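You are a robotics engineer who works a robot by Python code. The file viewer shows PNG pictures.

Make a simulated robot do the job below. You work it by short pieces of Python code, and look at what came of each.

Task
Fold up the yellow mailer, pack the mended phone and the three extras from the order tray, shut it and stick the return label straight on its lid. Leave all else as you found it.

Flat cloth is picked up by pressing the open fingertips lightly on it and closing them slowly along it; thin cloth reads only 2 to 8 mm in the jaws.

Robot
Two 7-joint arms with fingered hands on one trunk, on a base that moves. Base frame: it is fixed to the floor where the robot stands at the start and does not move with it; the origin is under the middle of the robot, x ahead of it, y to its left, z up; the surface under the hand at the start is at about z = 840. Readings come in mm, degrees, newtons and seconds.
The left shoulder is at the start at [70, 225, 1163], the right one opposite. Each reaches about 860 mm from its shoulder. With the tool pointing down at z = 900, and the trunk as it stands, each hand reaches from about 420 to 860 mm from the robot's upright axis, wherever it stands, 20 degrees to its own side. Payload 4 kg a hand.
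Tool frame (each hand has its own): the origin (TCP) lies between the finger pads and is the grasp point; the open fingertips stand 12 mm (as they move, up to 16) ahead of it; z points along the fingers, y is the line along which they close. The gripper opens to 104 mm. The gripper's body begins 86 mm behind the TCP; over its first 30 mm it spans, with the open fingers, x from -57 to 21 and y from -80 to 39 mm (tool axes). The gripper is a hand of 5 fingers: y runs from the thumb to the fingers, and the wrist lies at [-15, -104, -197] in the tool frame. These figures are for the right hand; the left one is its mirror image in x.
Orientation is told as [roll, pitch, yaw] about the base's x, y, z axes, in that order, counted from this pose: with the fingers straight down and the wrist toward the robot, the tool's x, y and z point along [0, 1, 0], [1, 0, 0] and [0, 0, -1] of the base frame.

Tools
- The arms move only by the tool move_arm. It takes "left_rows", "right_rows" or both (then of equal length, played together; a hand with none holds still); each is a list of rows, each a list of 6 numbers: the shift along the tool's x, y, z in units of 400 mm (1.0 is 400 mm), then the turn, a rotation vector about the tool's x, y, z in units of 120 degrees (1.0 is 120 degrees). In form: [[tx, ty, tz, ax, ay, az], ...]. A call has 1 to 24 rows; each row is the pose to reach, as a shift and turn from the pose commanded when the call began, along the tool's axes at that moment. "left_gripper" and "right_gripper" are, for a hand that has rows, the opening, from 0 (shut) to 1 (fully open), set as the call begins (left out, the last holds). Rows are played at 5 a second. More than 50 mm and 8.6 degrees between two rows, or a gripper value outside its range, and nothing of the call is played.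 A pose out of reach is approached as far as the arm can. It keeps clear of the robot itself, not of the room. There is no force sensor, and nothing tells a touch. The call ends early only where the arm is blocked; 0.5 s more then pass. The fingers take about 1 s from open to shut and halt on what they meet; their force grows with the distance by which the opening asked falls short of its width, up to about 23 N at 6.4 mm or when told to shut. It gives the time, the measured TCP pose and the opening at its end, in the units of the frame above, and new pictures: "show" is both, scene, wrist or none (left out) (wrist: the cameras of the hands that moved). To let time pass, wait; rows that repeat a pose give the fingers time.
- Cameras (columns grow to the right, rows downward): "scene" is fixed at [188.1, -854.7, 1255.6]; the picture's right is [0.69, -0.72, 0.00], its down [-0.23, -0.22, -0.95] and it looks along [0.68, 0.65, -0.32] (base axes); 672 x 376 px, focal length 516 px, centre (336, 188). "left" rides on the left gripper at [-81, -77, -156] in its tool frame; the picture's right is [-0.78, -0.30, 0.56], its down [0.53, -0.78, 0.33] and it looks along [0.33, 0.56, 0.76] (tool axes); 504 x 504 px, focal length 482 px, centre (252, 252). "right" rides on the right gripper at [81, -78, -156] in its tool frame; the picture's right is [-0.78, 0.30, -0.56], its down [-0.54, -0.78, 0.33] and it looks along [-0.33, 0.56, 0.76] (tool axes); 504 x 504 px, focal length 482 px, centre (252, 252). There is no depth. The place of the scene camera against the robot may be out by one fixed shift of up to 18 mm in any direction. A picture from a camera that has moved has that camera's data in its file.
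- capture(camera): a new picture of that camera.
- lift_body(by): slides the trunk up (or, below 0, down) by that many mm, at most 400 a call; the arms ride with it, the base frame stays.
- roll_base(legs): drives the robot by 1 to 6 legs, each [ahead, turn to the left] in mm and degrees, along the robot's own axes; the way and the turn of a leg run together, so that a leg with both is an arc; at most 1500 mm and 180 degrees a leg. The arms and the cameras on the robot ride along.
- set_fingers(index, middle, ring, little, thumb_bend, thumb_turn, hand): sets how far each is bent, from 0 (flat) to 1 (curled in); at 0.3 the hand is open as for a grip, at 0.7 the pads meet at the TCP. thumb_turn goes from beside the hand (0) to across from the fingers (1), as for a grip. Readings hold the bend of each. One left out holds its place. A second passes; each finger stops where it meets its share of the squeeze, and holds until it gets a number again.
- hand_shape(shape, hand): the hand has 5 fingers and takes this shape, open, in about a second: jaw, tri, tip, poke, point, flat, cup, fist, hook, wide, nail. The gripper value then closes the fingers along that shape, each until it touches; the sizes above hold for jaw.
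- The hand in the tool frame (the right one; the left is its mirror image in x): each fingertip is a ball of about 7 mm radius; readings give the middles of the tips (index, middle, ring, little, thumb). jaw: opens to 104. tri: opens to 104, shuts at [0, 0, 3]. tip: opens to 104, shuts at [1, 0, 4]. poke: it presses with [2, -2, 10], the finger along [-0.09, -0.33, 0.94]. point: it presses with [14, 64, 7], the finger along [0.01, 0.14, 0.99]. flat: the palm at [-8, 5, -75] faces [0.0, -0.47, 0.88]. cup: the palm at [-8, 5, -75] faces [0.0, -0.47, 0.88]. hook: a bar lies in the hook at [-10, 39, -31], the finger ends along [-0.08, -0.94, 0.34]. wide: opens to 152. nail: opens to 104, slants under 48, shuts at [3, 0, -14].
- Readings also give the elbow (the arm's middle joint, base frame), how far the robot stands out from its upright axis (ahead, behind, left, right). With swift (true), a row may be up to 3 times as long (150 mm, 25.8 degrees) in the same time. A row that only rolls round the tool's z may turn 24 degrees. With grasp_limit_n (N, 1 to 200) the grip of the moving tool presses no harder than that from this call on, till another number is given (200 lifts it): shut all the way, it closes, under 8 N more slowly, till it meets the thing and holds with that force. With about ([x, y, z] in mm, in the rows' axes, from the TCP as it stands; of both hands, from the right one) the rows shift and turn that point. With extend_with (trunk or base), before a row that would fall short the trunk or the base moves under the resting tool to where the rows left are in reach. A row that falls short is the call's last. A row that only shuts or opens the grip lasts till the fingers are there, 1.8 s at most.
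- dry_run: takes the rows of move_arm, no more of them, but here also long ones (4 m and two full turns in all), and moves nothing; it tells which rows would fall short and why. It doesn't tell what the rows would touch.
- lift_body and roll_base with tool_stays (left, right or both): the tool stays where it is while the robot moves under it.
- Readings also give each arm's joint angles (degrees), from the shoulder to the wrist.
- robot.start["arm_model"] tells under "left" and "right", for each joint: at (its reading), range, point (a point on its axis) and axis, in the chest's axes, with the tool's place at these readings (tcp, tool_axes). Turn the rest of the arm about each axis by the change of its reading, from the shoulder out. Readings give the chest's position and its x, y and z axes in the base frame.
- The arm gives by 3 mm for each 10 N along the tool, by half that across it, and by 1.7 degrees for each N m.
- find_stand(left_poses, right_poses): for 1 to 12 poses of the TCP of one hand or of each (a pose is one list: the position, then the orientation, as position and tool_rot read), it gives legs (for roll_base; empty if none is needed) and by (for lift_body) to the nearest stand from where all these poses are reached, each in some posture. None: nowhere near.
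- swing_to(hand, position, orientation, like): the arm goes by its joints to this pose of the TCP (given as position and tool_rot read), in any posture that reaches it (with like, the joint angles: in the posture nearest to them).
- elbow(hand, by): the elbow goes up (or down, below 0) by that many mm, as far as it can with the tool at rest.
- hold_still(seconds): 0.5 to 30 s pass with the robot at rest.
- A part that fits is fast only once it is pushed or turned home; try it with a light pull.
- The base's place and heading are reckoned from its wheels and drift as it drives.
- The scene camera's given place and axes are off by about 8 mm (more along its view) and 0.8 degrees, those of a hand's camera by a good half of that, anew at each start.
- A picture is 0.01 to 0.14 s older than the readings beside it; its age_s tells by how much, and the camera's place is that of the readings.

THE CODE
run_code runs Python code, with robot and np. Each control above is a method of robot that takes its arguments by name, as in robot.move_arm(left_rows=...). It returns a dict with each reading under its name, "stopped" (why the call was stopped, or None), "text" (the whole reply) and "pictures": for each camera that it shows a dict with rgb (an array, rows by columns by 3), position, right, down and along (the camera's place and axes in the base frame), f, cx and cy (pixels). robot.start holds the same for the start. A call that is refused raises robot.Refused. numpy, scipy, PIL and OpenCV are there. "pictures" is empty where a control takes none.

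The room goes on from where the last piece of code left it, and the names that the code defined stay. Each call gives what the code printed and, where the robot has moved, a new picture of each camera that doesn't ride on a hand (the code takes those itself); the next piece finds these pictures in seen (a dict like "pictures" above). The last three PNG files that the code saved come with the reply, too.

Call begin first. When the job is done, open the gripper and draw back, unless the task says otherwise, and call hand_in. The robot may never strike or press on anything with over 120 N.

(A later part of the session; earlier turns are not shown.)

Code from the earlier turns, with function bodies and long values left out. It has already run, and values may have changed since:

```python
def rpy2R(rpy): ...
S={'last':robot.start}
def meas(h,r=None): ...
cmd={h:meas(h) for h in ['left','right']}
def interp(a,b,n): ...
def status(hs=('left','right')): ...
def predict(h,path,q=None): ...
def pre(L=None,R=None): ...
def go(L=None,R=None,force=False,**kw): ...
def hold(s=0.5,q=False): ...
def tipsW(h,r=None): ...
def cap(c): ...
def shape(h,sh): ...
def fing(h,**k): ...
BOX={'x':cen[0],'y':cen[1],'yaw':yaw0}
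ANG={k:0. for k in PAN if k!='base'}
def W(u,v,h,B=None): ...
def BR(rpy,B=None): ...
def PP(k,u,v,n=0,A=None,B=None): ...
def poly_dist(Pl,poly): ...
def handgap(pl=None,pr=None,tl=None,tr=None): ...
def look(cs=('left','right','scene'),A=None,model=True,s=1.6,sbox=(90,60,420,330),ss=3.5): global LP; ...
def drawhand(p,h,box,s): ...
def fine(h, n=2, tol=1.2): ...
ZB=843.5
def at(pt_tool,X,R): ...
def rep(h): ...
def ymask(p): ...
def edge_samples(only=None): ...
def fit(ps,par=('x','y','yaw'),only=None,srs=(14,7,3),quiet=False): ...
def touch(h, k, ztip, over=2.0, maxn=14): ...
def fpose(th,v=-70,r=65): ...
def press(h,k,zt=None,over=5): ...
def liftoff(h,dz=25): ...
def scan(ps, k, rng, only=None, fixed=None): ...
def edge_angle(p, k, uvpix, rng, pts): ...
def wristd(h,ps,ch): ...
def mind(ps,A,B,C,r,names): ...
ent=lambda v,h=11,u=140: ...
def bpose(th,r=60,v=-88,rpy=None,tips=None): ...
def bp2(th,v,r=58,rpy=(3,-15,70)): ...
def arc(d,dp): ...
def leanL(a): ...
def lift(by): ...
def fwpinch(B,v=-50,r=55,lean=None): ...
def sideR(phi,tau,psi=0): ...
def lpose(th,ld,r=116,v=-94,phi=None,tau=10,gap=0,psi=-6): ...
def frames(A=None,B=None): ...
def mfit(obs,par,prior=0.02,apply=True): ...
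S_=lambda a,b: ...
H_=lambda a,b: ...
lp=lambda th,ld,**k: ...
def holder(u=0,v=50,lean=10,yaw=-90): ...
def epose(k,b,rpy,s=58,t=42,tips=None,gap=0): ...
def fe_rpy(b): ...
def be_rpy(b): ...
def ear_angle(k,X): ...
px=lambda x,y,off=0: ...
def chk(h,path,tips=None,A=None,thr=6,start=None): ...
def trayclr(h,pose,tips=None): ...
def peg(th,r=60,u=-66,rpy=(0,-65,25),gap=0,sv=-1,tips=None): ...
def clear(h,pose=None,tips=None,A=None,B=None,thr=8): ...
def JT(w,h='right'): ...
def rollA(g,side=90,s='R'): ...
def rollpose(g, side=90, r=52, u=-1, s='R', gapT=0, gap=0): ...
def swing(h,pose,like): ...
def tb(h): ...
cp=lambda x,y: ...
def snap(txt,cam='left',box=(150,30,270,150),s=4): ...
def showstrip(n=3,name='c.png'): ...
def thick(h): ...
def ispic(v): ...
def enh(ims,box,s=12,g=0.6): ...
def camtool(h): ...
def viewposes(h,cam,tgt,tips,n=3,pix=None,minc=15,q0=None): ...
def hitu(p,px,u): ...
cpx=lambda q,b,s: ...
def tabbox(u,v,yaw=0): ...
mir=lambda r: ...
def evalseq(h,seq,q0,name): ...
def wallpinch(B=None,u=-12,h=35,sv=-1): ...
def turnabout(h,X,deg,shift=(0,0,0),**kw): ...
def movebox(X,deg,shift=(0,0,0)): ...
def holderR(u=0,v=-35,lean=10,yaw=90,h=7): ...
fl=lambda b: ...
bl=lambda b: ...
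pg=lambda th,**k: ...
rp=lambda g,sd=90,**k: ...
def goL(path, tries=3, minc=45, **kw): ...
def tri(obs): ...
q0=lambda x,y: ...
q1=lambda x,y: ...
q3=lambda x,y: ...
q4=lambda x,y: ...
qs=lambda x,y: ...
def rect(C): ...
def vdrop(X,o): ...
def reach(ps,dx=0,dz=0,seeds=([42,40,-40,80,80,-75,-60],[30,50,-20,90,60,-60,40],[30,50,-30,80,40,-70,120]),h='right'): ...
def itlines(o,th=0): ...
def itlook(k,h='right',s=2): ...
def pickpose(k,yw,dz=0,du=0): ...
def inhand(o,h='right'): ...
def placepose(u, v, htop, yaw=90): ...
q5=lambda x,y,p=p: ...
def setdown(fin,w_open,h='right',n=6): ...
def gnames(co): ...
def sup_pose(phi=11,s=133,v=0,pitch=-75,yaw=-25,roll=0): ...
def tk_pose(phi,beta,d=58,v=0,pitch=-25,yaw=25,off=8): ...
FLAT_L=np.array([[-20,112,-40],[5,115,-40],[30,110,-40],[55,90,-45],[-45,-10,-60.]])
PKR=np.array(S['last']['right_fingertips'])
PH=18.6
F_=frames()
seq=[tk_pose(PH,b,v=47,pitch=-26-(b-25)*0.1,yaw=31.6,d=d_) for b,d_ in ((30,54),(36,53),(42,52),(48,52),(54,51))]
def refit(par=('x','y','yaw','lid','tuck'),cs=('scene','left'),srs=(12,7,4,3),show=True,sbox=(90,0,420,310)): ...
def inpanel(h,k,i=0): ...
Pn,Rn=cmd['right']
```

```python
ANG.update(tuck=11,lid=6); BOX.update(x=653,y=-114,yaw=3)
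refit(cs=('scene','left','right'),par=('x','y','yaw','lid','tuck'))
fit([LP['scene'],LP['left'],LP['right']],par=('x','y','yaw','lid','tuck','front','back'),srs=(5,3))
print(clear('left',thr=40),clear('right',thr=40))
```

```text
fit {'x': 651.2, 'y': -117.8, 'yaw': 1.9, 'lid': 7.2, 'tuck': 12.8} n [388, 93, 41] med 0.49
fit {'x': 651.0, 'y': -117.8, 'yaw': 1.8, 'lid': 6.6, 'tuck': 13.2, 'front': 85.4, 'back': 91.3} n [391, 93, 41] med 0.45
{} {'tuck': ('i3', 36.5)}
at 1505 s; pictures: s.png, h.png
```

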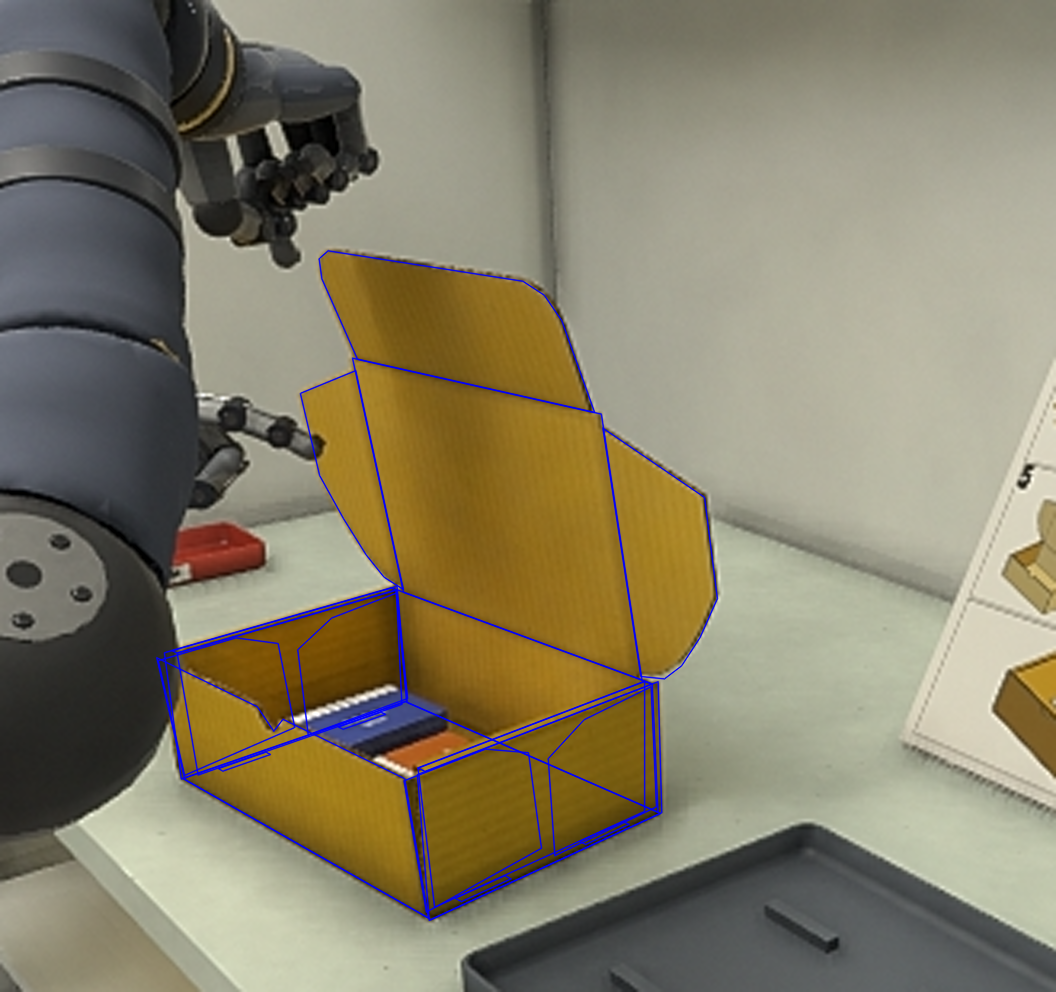

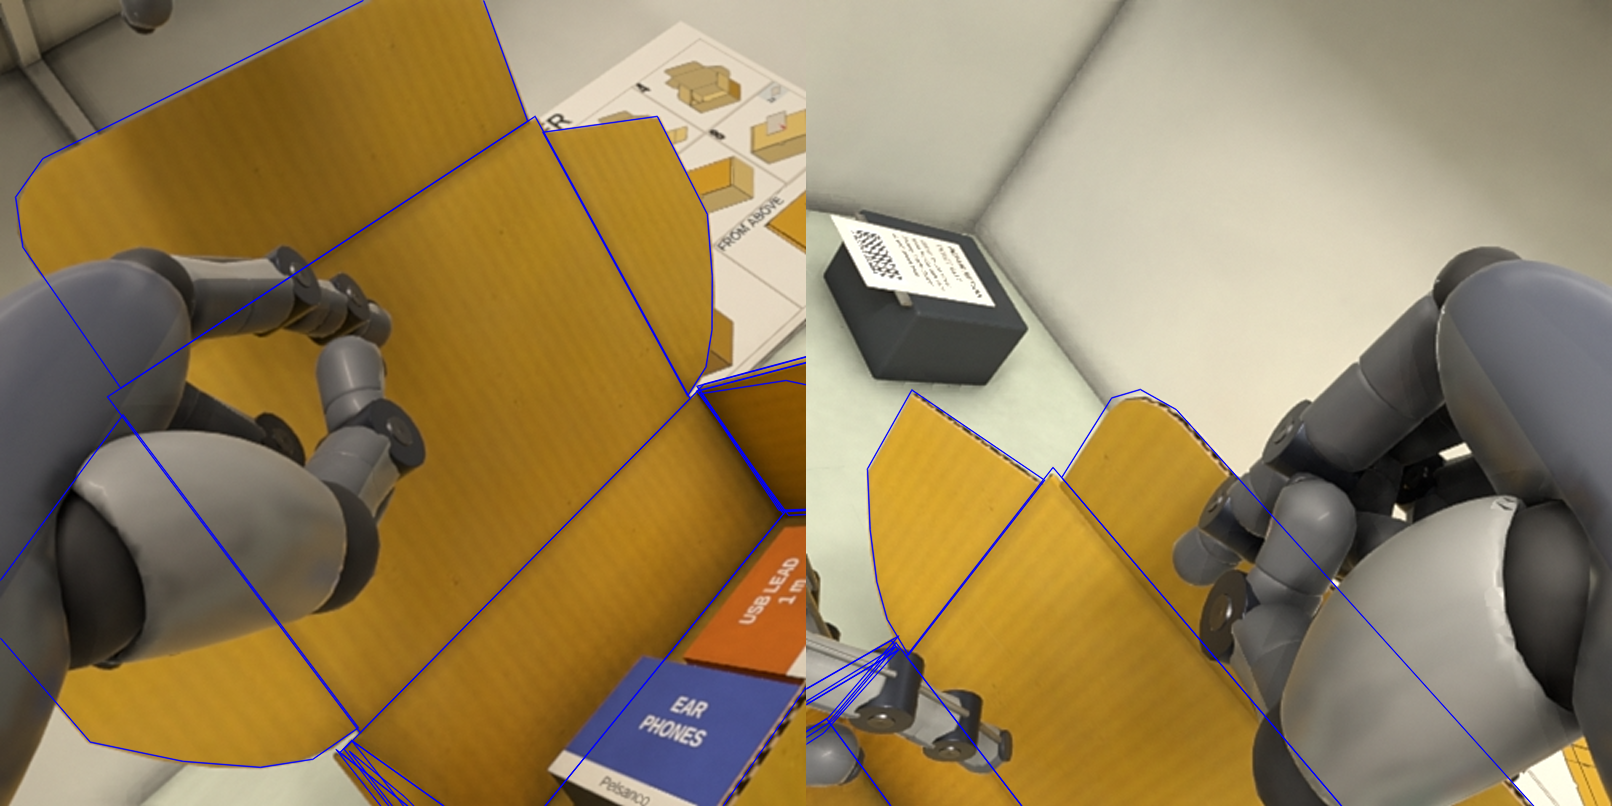

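```python
go(R=(cmd['right'][0]+[-30,-10,50],cmd['right'][1]),quiet=True)
lpark=(np.array([520,75,1010.]),rpy2R([0,-25,-60]))
print(chk('left',[lpark],thr=20)); goL(lpark)
print(clear('left',cmd['left'],FLAT_L,thr=40),handgap(cmd['left'],None,FLAT_L,None))
shape('left','poke'); shape('right','flat'); hold(0.5,True)
PK=np.array(S['last']['left_fingertips']); FLR=np.array(S['last']['right_fingertips']); print(PK,FLR)
look(sbox=(0,0,420,310),ss=2.8,model=False)
```

```text
{'hand': (116, 'i1', 'i3')}
left pos [ 520.1   75.4 1009.4] rpy [  0.3 -25.5 -60.1] w 0.0 err [ 0.1  0.4 -0.6] 0.6° J [ 18  29 -16 124  64 -68 -20]
  elbows [231. 381. 972.] [ 357. -412. 1107.] wallclr 53 chest [  50.   -0. 1242.] t 1508.6
{} (118, 'm3', 'i3')
[[ -2.3   0.2   2.7]
 [  9.3  -4.3 -47.7]
 [ 25.2  -6.7 -54.9]
 [ 36.7  -9.2 -61.9]
 [ -6.5  -3.1 -40.6]] [[ 12.   96.3 -24.5]
 [-10.8 106.1 -19.2]
 [-32.9  98.1 -23.7]
 [-54.7  75.  -35.8]
 [ 39.7  57.2 -47.6]]
at 1512 s; pictures: scene, s.png, h.png
```

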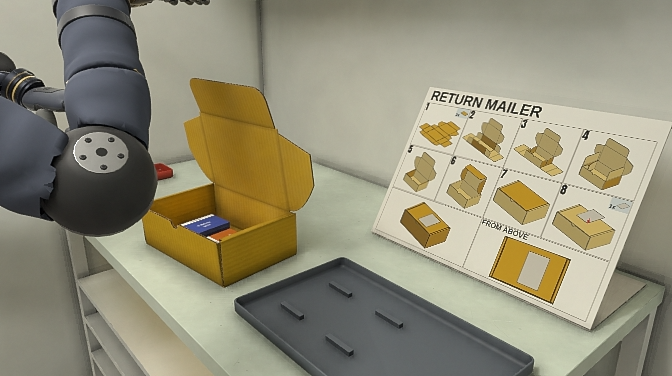

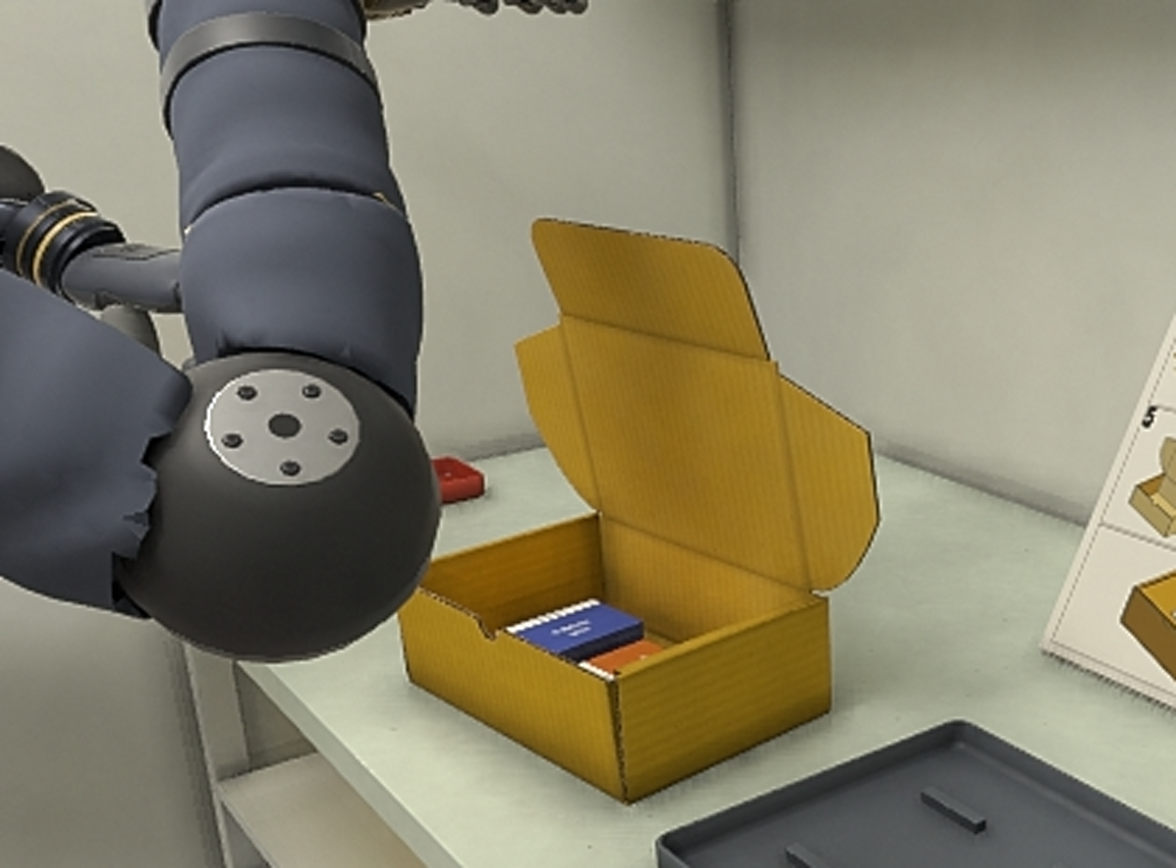

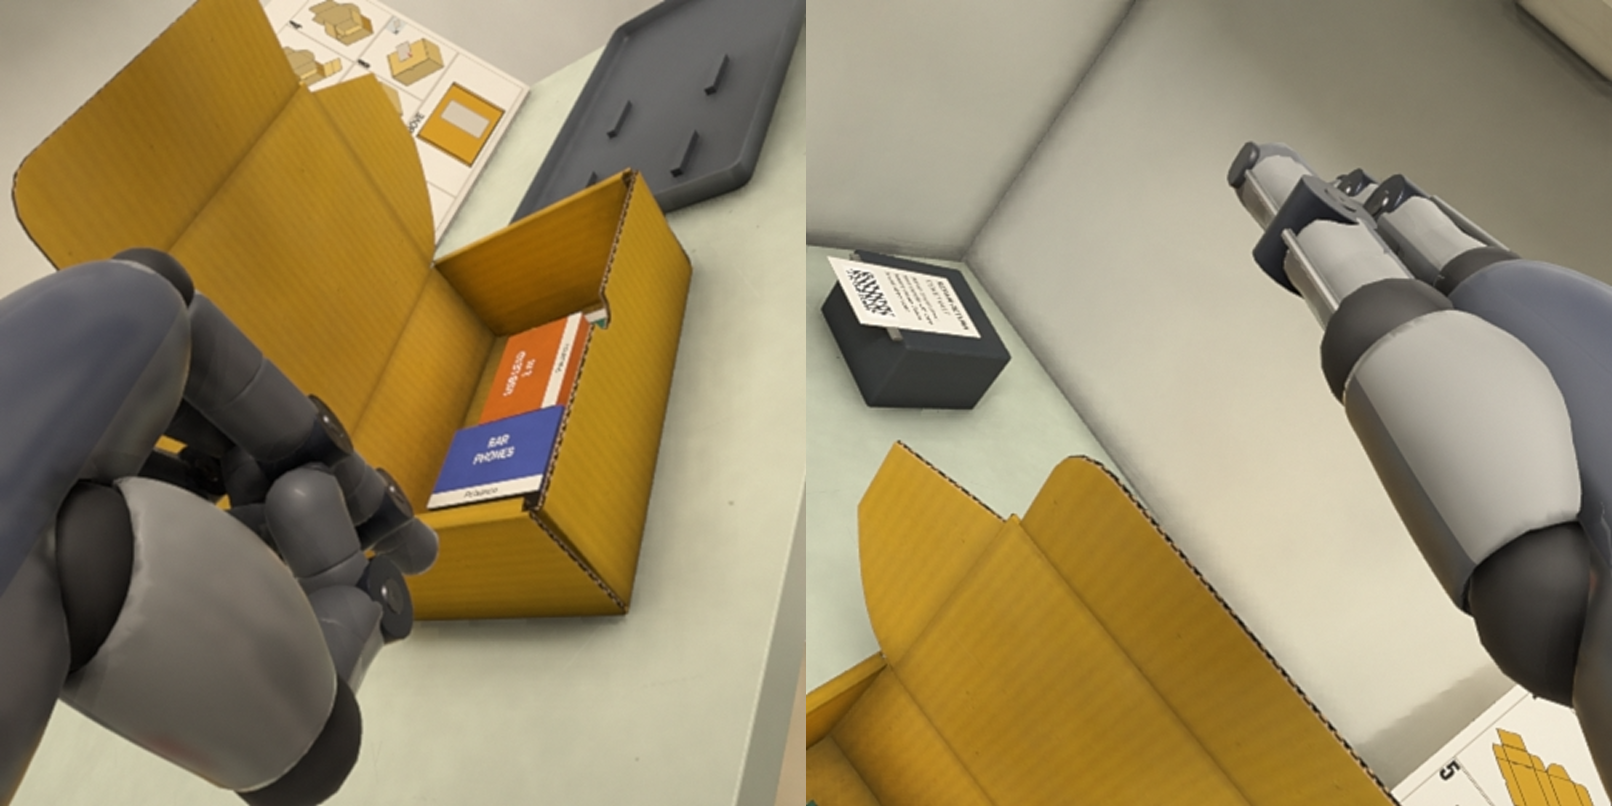

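```python
def pin(h,u,v,yaw,dz=0,pitch=-19,roll=0):
    tp=PK if h=='left' else PKR
    return at(tp[0],W(u,v,78.5+7+dz),BR([roll,pitch,yaw]))
NP=np.array([0,-0.47,0.883]); AP=np.array([0,0.883,0.47])
def palm_pt(a,x=-11,n=-65.5): return np.array([x,0,0.])+a*AP+n*NP
def flatpose(phi,beta,a=42,v=0,tilt=20,yaw=5,gap=0):
    R=BR([0,-28-tilt,yaw]); return at(palm_pt(a,n=-65.5+gap),PP('tuck',374,v,0,{'lid':phi,'tuck':beta}),R)
hp=pin('left',-35,114,-75); print(clear('left',hp,PK,thr=25)); pre(L=[pin('left',-35,114,-75,30),hp])
seq=[flatpose(p_,b_,v=-10) for p_,b_ in ((6.6,13.2),(4,25),(3,35),(2,50),(1,65),(0,80),(0,90))]
f0=flatpose(6.6,13.2,v=-10,gap=25)
print(chk('right',[f0],FLR,thr=25)); pre(R=[f0]+seq)
for ps,(p_,b_) in zip(seq,((6.6,13.2),(4,25),(3,35),(2,50),(1,65),(0,80),(0,90))): print(ps[0].round(),handgap(hp,ps,PK,FLR),clear('right',ps,FLR,{'lid':p_,'tuck':b_},thr=15))
for q,e,el,wr in predict('right',interp(cmd['right'],f0,6)+seq)[5::2]: print(q.round(),round(e,1),el.round(),wr.round())
```

```text
{'feL': ('i3', 2.4), 'sideL': ('i3', 0.7), 'spL': ('i3', 0.0), 'inL': ('i3', 0.3)}
pred left J [ 36.  15. -31.  87.  68. -68. -43.] maxerr 0.0 elbow [323. 301. 991.] minwallclr 68
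{'hand': (114, 'palm', 'cam'), 'tuck': ('l3', 19.4)}
pred right J [ 15.  29. -38. 118. -29. -47.  57.] maxerr 0.1 elbow [ 211. -372.  960.] 
[ 662. -118. 1059.] (111, 'palm', 't1') {'tuck': ('l3', 0.5)}
[ 658. -118. 1055.] (109, 'palm', 't1') {'tuck': ('l3', 0.5)}
[ 652. -118. 1049.] (105, 'palm', 't1') {'tuck': ('l3', 0.5)}
[ 642. -119. 1036.] (97, 'palm', 't2') {'tuck': ('l3', 0.5)}
[ 637. -119. 1022.] (87, 'palm', 't2') {'tuck': ('l3', -0.6)}
[ 635. -119. 1005.] (77, 'palm', 't2') {'tuck': ('l3', -2.7)}
[ 634. -119.  993.] (71, 'palm', 't3') {'tuck': ('l3', -4.5)}
[ 28.  29. -37. 122. -14. -58.  49.] 0.1 [ 272. -376.  991.] [ 440. -160. 1137.]
[ 26.  29. -38. 119. -18. -54.  51.] 0.0 [ 260. -373.  982.] [ 445. -159. 1109.]
[ 21.  29. -38. 121. -21. -53.  53.] 0.0 [ 240. -376.  973.] [ 429. -159. 1091.]
[ 17.  29. -38. 119. -27. -49.  56.] 0.0 [ 218. -374.  964.] [ 421. -160. 1060.]
at 1512 s; pictures: none, as the robot has not moved
```

```python
f0=flatpose(6.6,13.2,v=-10,gap=22,a=38,tilt=22)
go(R=f0,quiet=True); fine('right')
goL([pin('left',-35,114,-75,35)]); fine('left'); go(L=pin('left',-35,114,-75,8),step=12,quiet=True); fine('left'); rep('left')
refit(par=('x','y','yaw','lid','tuck'),cs=('scene','left'),sbox=(60,0,420,310))
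```

```text
left pos [614.4  -3.4 967.7] rpy [  0.5 -19.1 -73.4] w 0.0 err [ 0.1 -0.1  1.2] 0.5° J [ 38  16 -30  90  68 -71 -39]
  elbows [ 331.  302. 1000.] [ 269. -372.  986.] wallclr 122 chest [5.000e+01 1.000e+00 1.241e+03] t 1515.7
left tips box [[-34.3, 114.4, 92.7], [-42.6, 129.9, 132.6]] tool [-2.3, 0.2, 2.7] [-6.5, -3.1, -40.6] lag [ 0.7  0.4 -0.8]
fit {'x': 650.6, 'y': -115.1, 'yaw': 1.9, 'lid': 6.0, 'tuck': 14.2} n [369, 190] med 0.49
at 1518 s; pictures: scene, s.png, h.png
```

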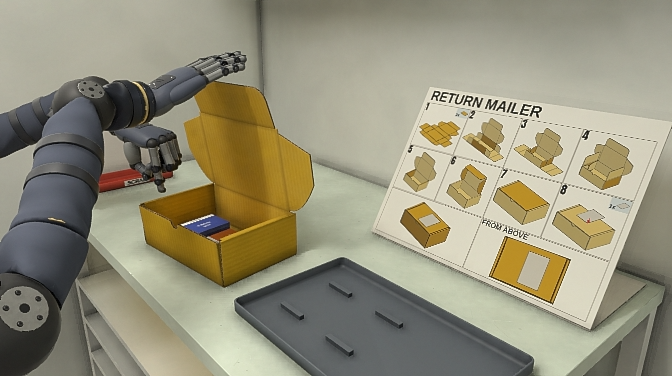

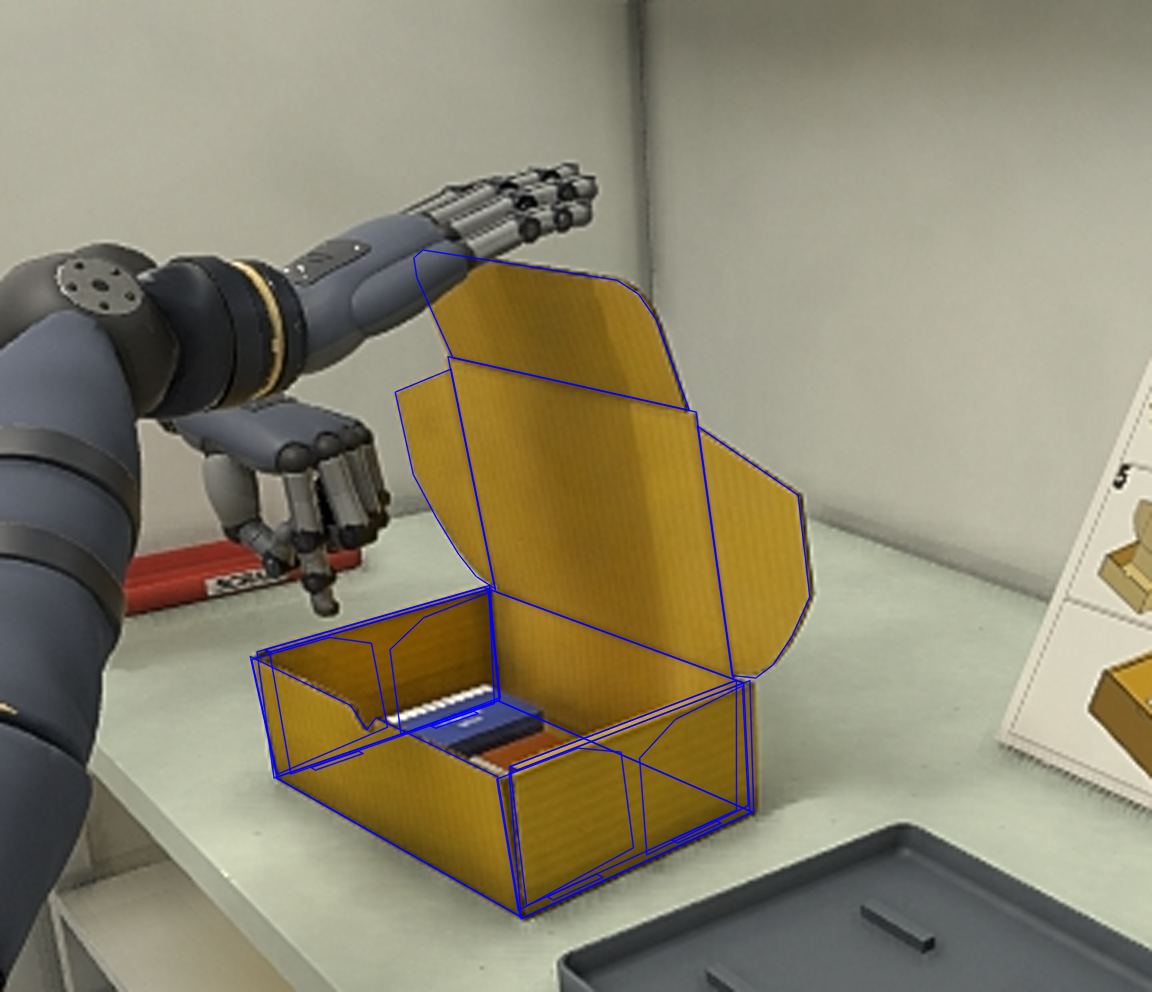

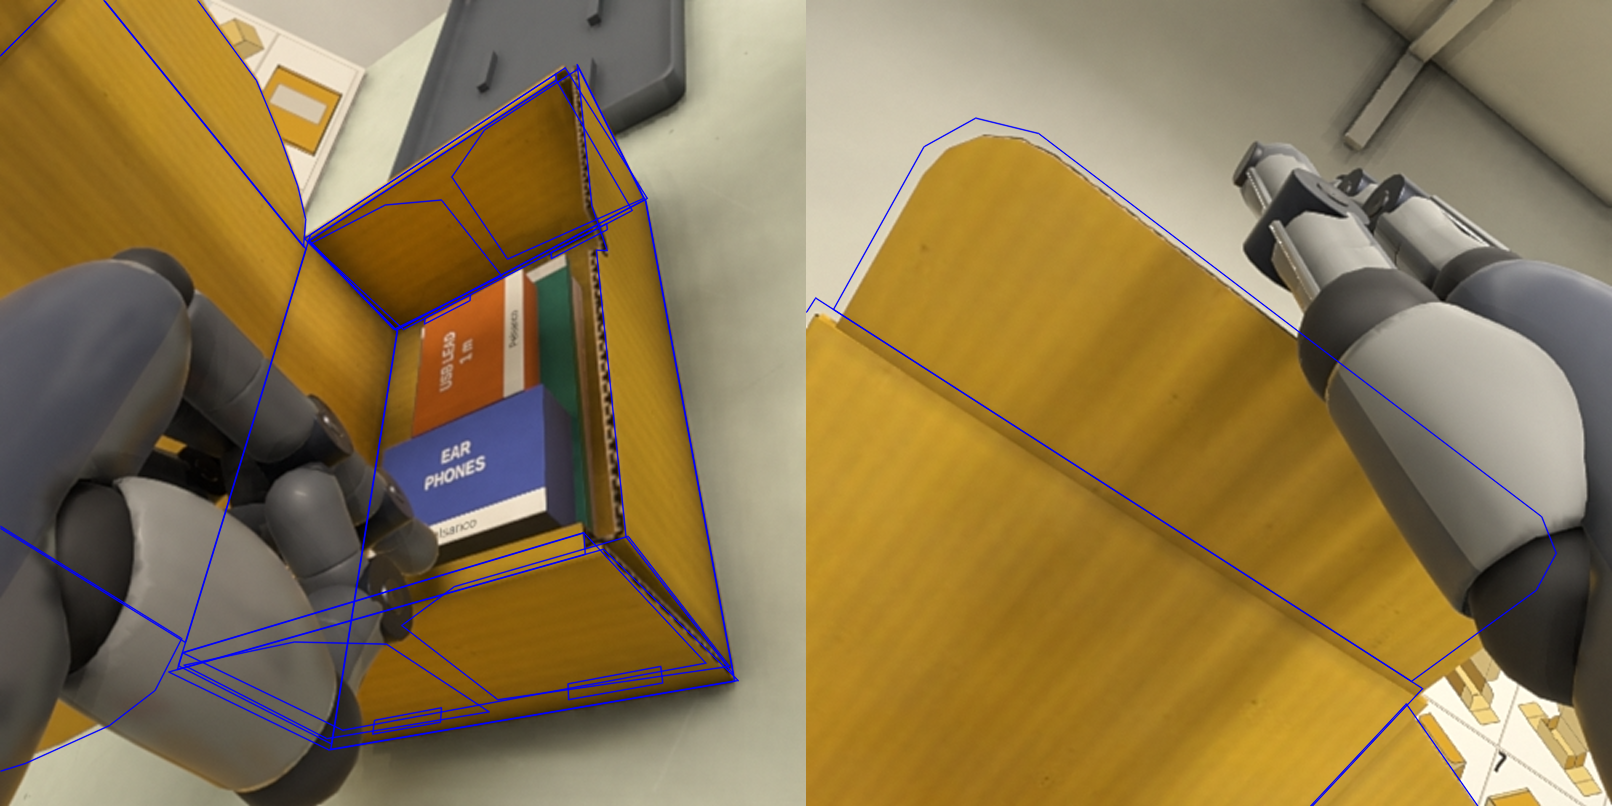

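```python
go(L=pin('left',-35,113,-75,6),quiet=True); fine('left')
touch('left',0,ZB+85.5,over=5.5)
BOX.update(y=-117)
seq=[flatpose(6.3,13.5,v=-10,a=38,tilt=22,gap=g_) for g_ in (12,5,0)]
go(R=seq,step=5,quiet=True); rep('right')
seq=[flatpose(p_,b_,v=-10,a=38,tilt=22,gap=-2) for p_,b_ in ((6,18),(5,25),(4.5,32),(4,40),(4,50))]
go(R=seq,step=4,quiet=True); rep('right'); rep('left')
ANG.update(lid=4,tuck=48); look(sbox=(60,0,420,310),ss=3.2)
```

```text
left tips box [[-35.2, 114.0, 83.2], [-44.0, 129.7, 123.0]] tool [-2.3, 0.2, 2.7] [-6.5, -3.1, -40.6] lag [-0.3  1.   3.7]
right tips box [[60.7, 14.3, 307.9], [14.8, 38.3, 291.2]] tool [12.0, 96.3, -24.5] [39.9, 55.5, -47.1] lag [ 1.  -1.3  2. ]
right tips box [[29.6, 16.6, 287.7], [-15.8, 41.1, 269.5]] tool [11.5, 96.5, -24.6] [39.9, 55.5, -47.1] lag [-2.6 -0.   7.8]
left tips box [[-34.7, 115.2, 82.8], [-43.8, 131.3, 122.1]] tool [-2.1, 0.7, 2.5] [-6.5, -3.1, -40.6] lag [-0.1  0.6  2.9]
at 1527 s; pictures: scene, s.png, h.png
```

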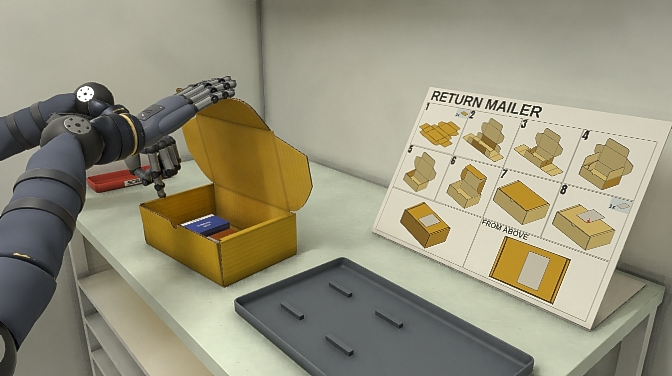

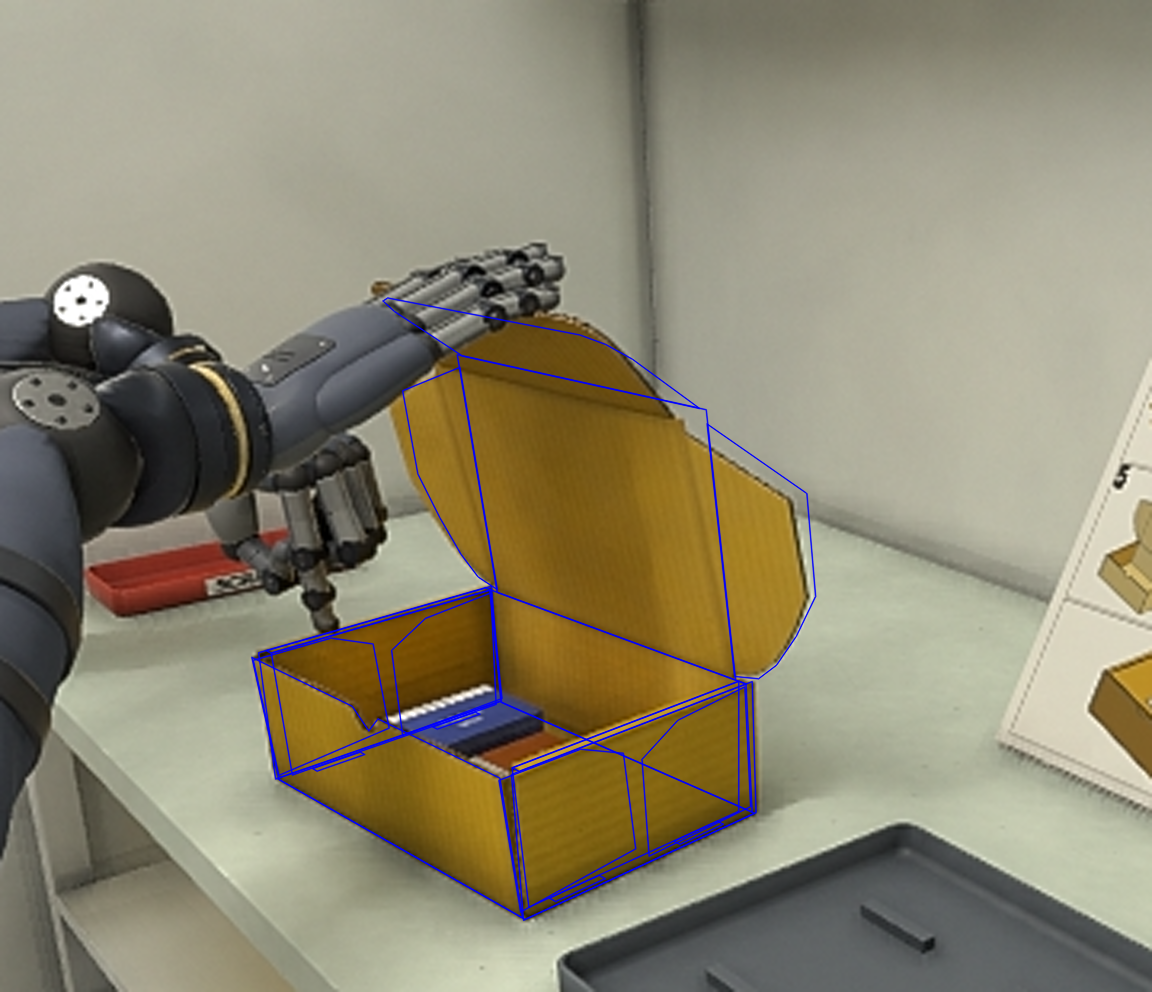

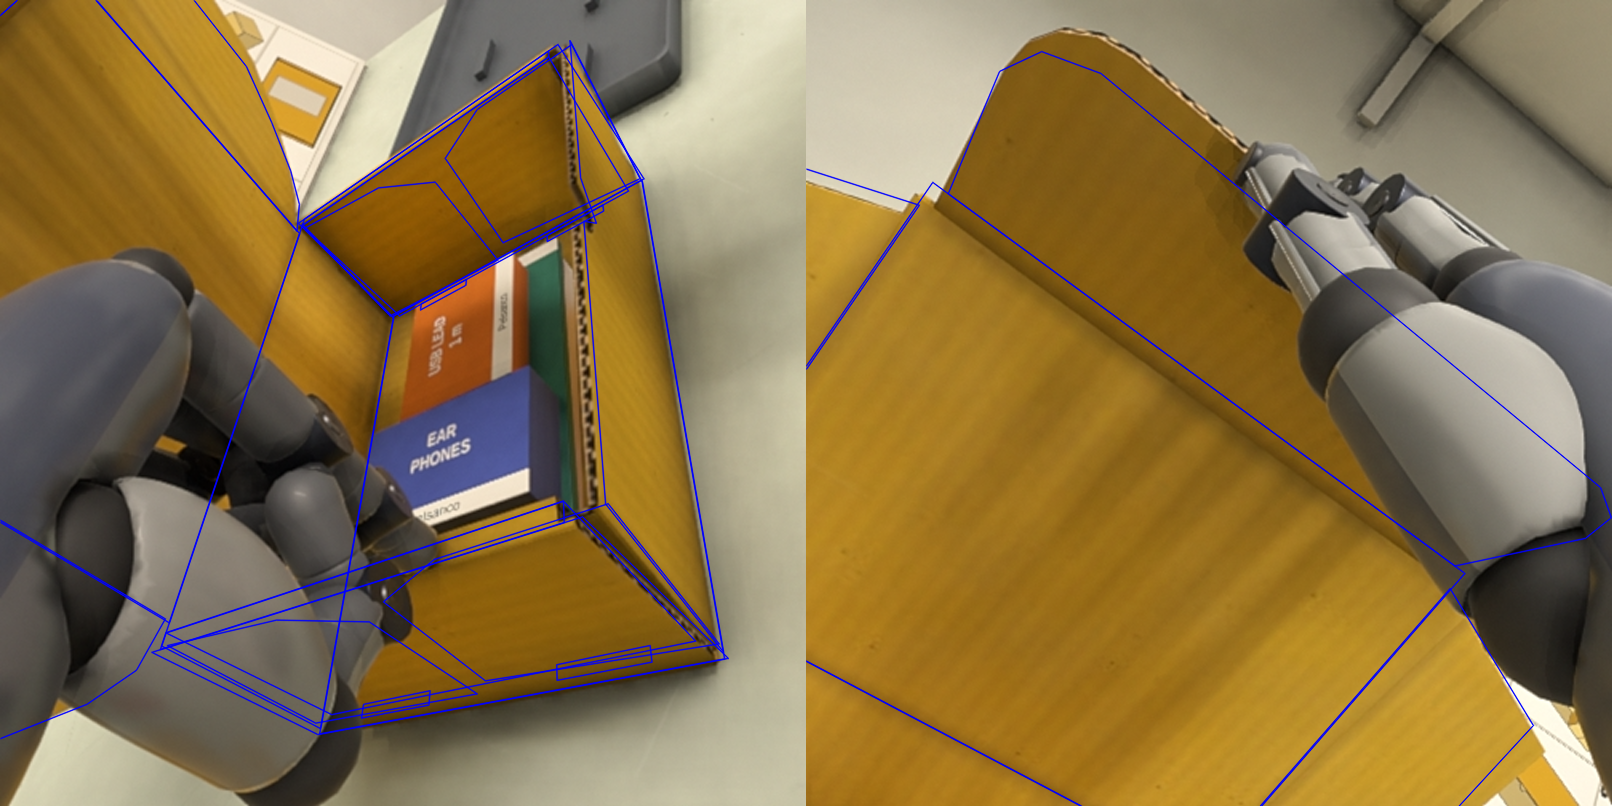

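```python
ANG.update(lid=10,tuck=32); refit(par=('lid','tuck'),cs=('scene','right'),show=False); status(['right'])
def edge_in_hand():
    P,R=meas('right'); e=R.T@(PP('tuck',374,-10,0)-P); return round(e@AP,1),round(e@NP,1)
print(edge_in_hand())
seq=[flatpose(p_,b_,v=-10,a=38,tilt=22,gap=-2) for p_,b_ in ((3,55),(2,60),(1.5,66))]
go(R=seq,step=3,quiet=True); rep('right'); rep('left')
ANG.update(lid=6,tuck=56); refit(par=('lid','tuck'),cs=('scene','right'),sbox=(60,0,420,310)); print(edge_in_hand())
```

```text
fit {'lid': 9.5, 'tuck': 31.7} n [373, 11] med 0.50
right pos [ 639.8 -117.2 1040.9] rpy [ -1.6 -51.    7.8] w 95.8 err [-2.6 -0.   7.8] 1.5° J [ 19  28 -36 120 -26 -50  52]
  elbows [320. 303. 990.] [ 229. -366.  964.] wallclr 123 chest [  47.   -0. 1241.] t 1526.8
(np.float64(38.6), np.float64(-69.0))
right tips box [[28.9, 13.7, 269.7], [-16.7, 38.2, 252.0]] tool [11.5, 96.5, -24.6] [39.9, 55.5, -47.1] lag [-2.9 -2.5  4.3]
left tips box [[-35.4, 116.2, 83.5], [-44.5, 131.4, 123.7]] tool [-1.8, -0.4, 3.0] [-6.5, -3.1, -40.6] lag [-0.9  0.7  4.5]
fit {'lid': 2.0, 'tuck': 64.2} n [378, 22] med 0.50
(np.float64(39.8), np.float64(-63.5))
at 1529 s; pictures: scene, s.png, h.png
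```

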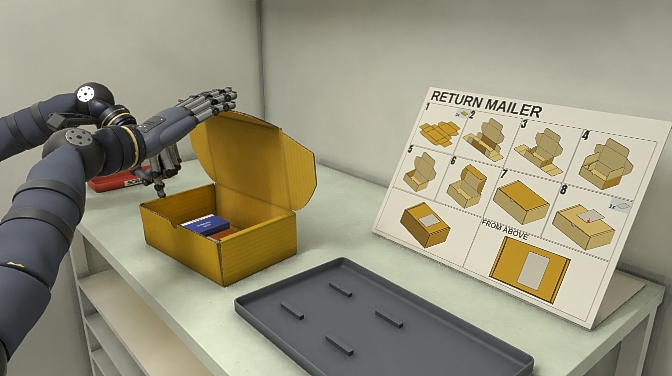

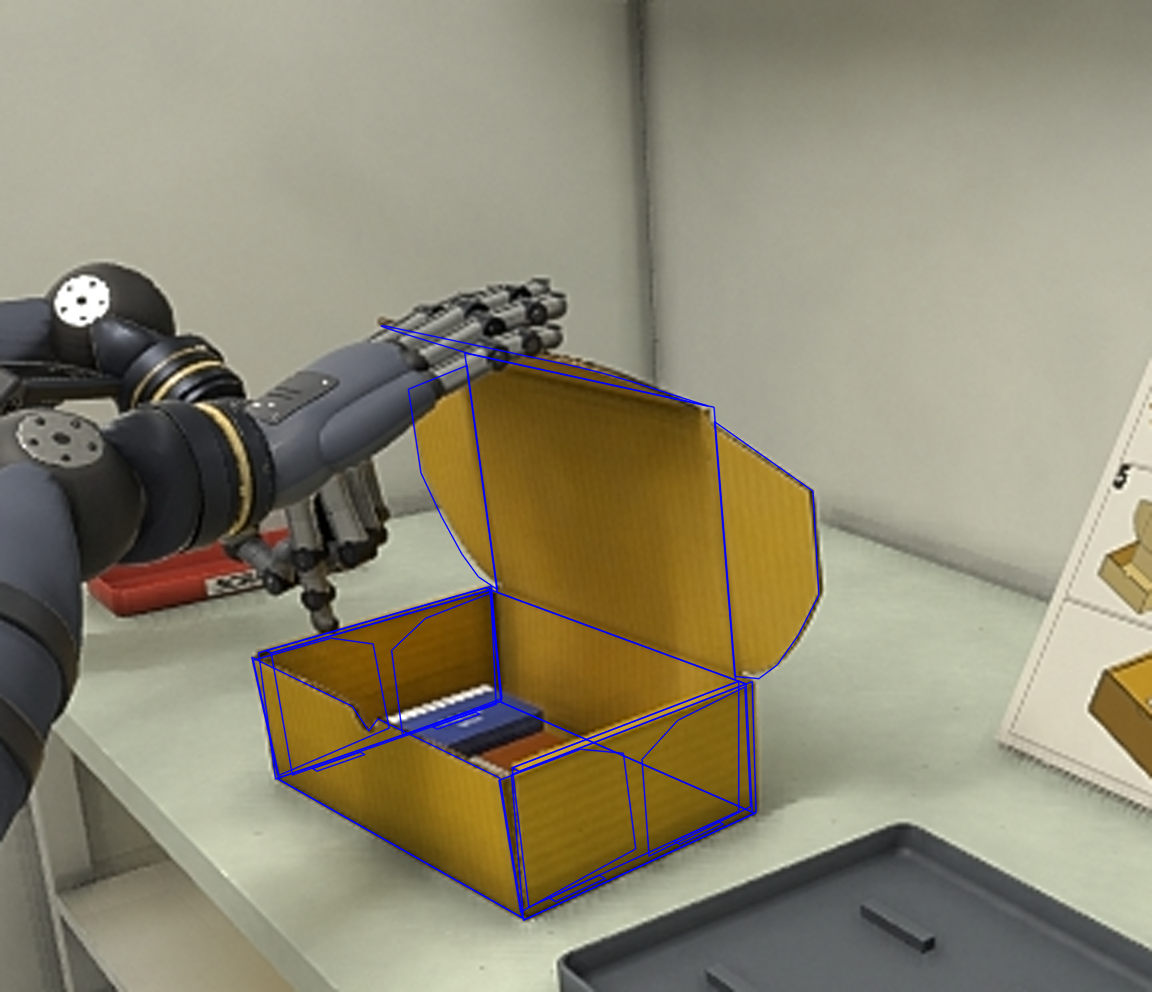

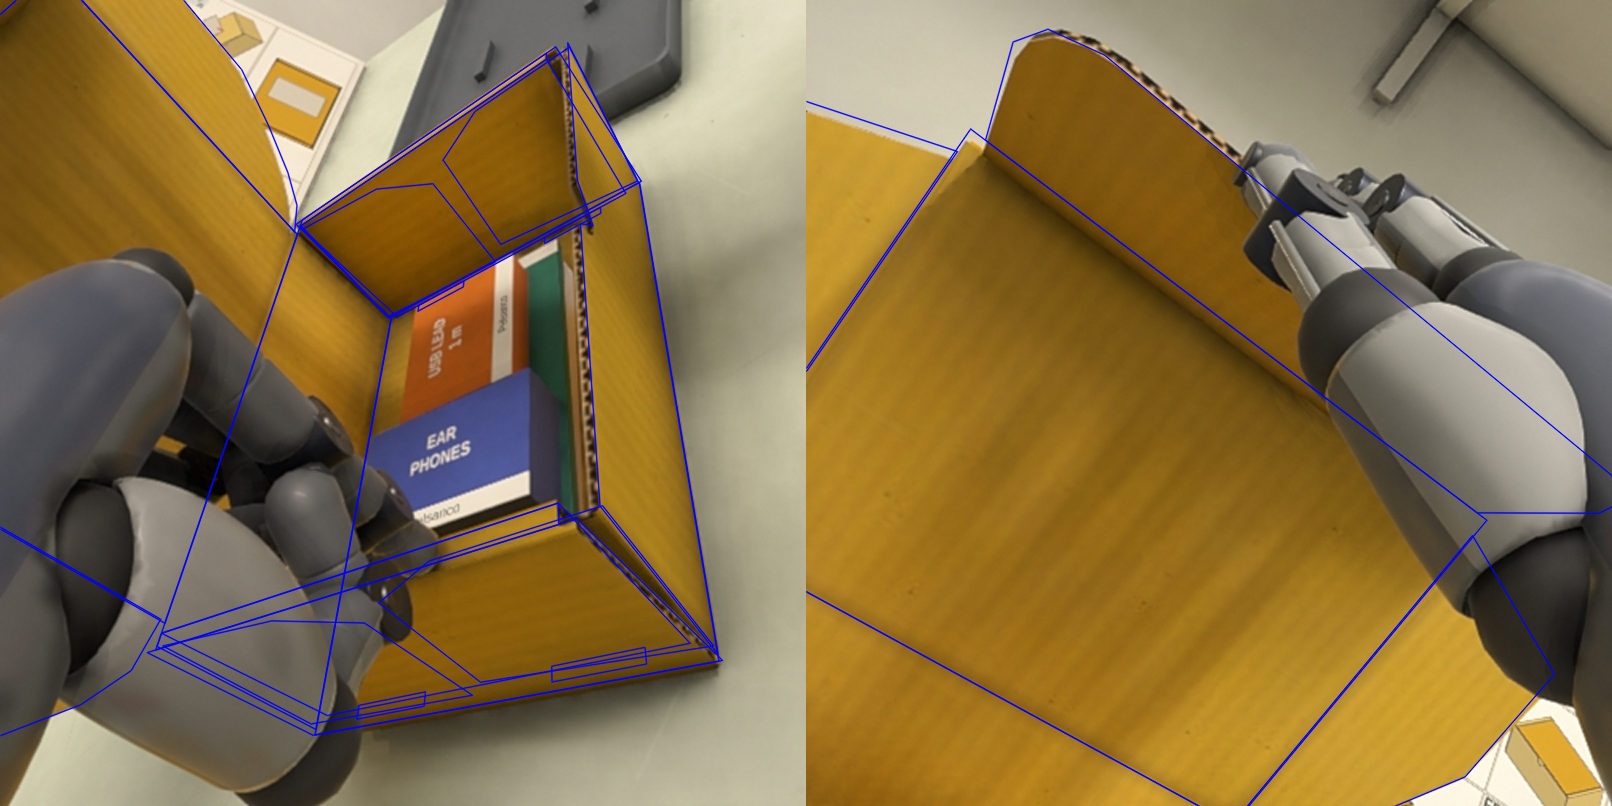

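```python
seq=[flatpose(p_,b_,v=-10,a=38,tilt=22,gap=-2) for p_,b_ in ((2,72),(2.5,80),(3,87),(3,93))]
go(R=seq,step=4,quiet=True); rep('right'); rep('left')
ANG.update(lid=3,tuck=89); refit(par=('lid','tuck'),cs=('scene','right'),sbox=(60,0,420,310)); print(edge_in_hand())
```

```text
right tips box [[24.2, 14.8, 234.2], [-21.6, 39.3, 216.9]] tool [11.5, 96.5, -24.6] [39.9, 55.5, -47.1] lag [ 0.  -1.   3.7]
left tips box [[-35.1, 116.2, 83.1], [-44.2, 131.3, 123.4]] tool [-1.8, -0.4, 3.0] [-6.5, -3.1, -40.6] lag [-0.6  0.7  4.1]
fit {'lid': 3.3, 'tuck': 89.0} n [382, 23] med 0.50
(np.float64(37.5), np.float64(-68.4))
at 1532 s; pictures: scene, s.png, h.png
```

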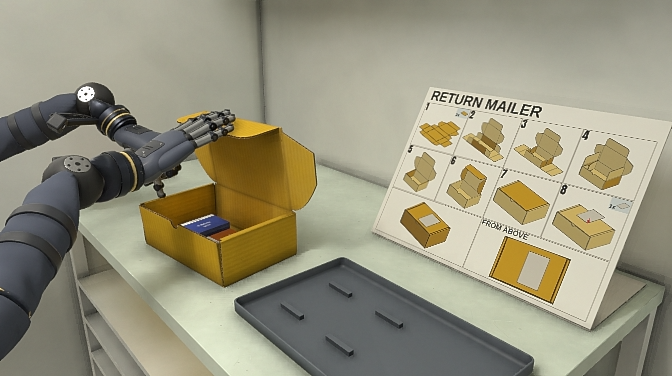

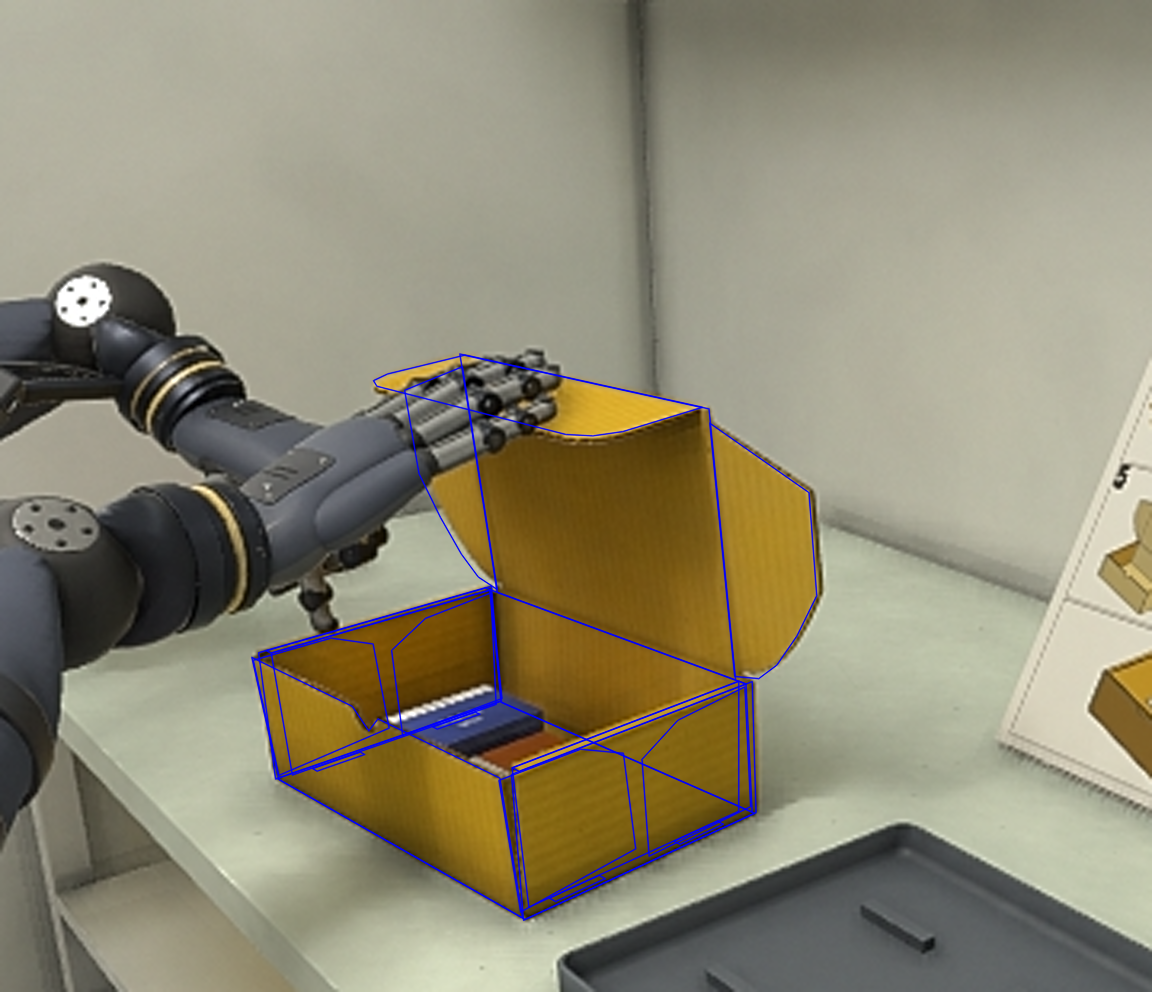

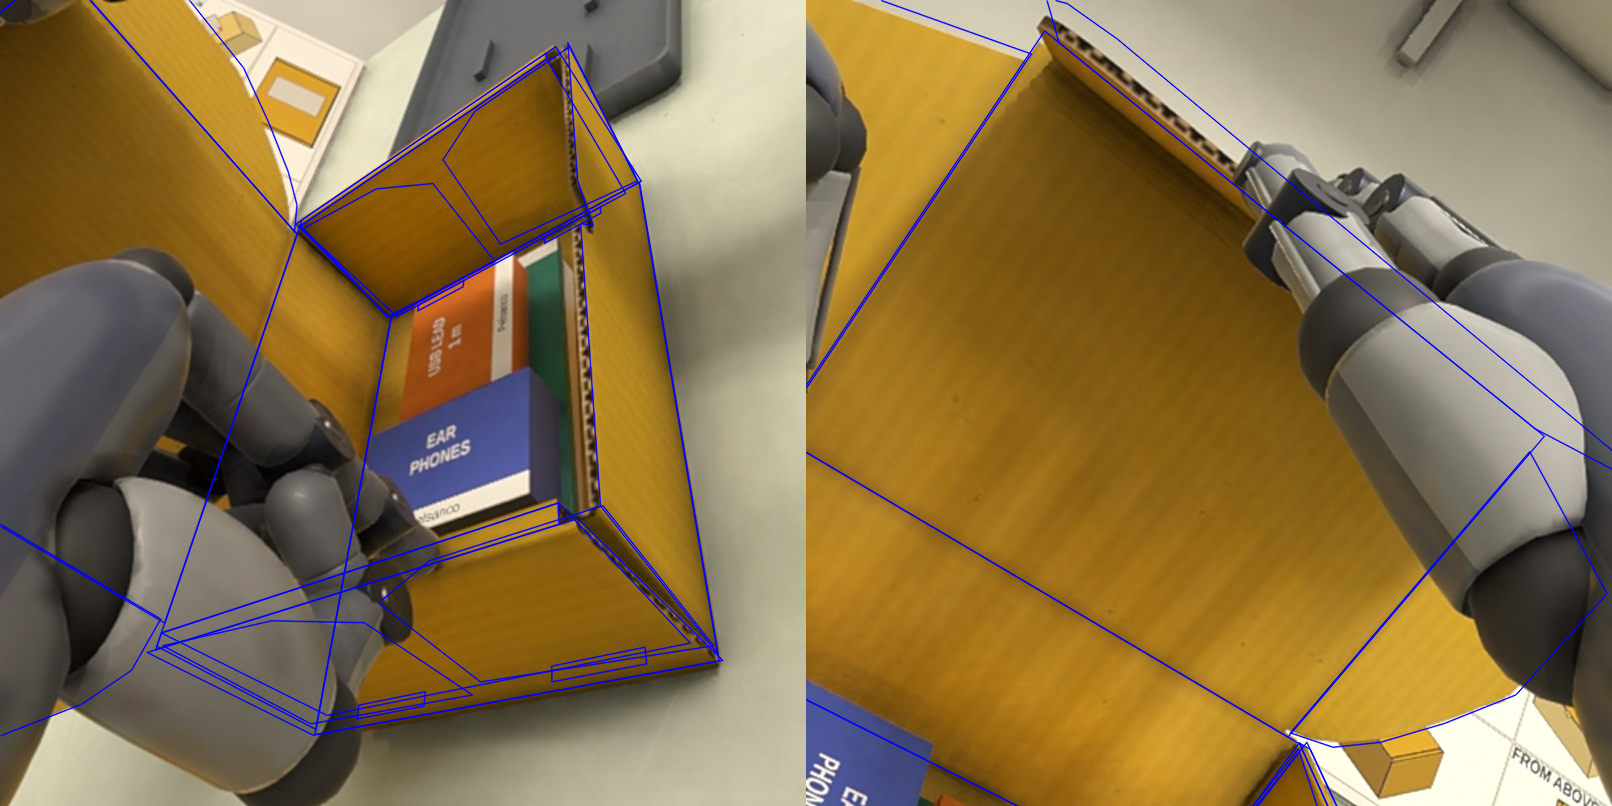

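```python
seq=[flatpose(p_,b_,v=-10,a=38,tilt=22,gap=g_) for p_,b_,g_ in ((4,80,0),(5,68,2),(6,58,8),(6,55,30))]
go(R=seq,step=8,quiet=True)
ANG.update(lid=6,tuck=66); refit(par=('lid','tuck'),cs=('scene','right'),show=False)
hold(15,True); refit(par=('lid','tuck'),cs=('scene','right'),sbox=(60,0,420,310))
```

```text
fit {'lid': 2.4, 'tuck': 69.9} n [417, 13] med 0.50
fit {'lid': 1.3, 'tuck': 71.9} n [416, 18] med 0.50
at 1549 s; pictures: scene, s.png, h.png
```

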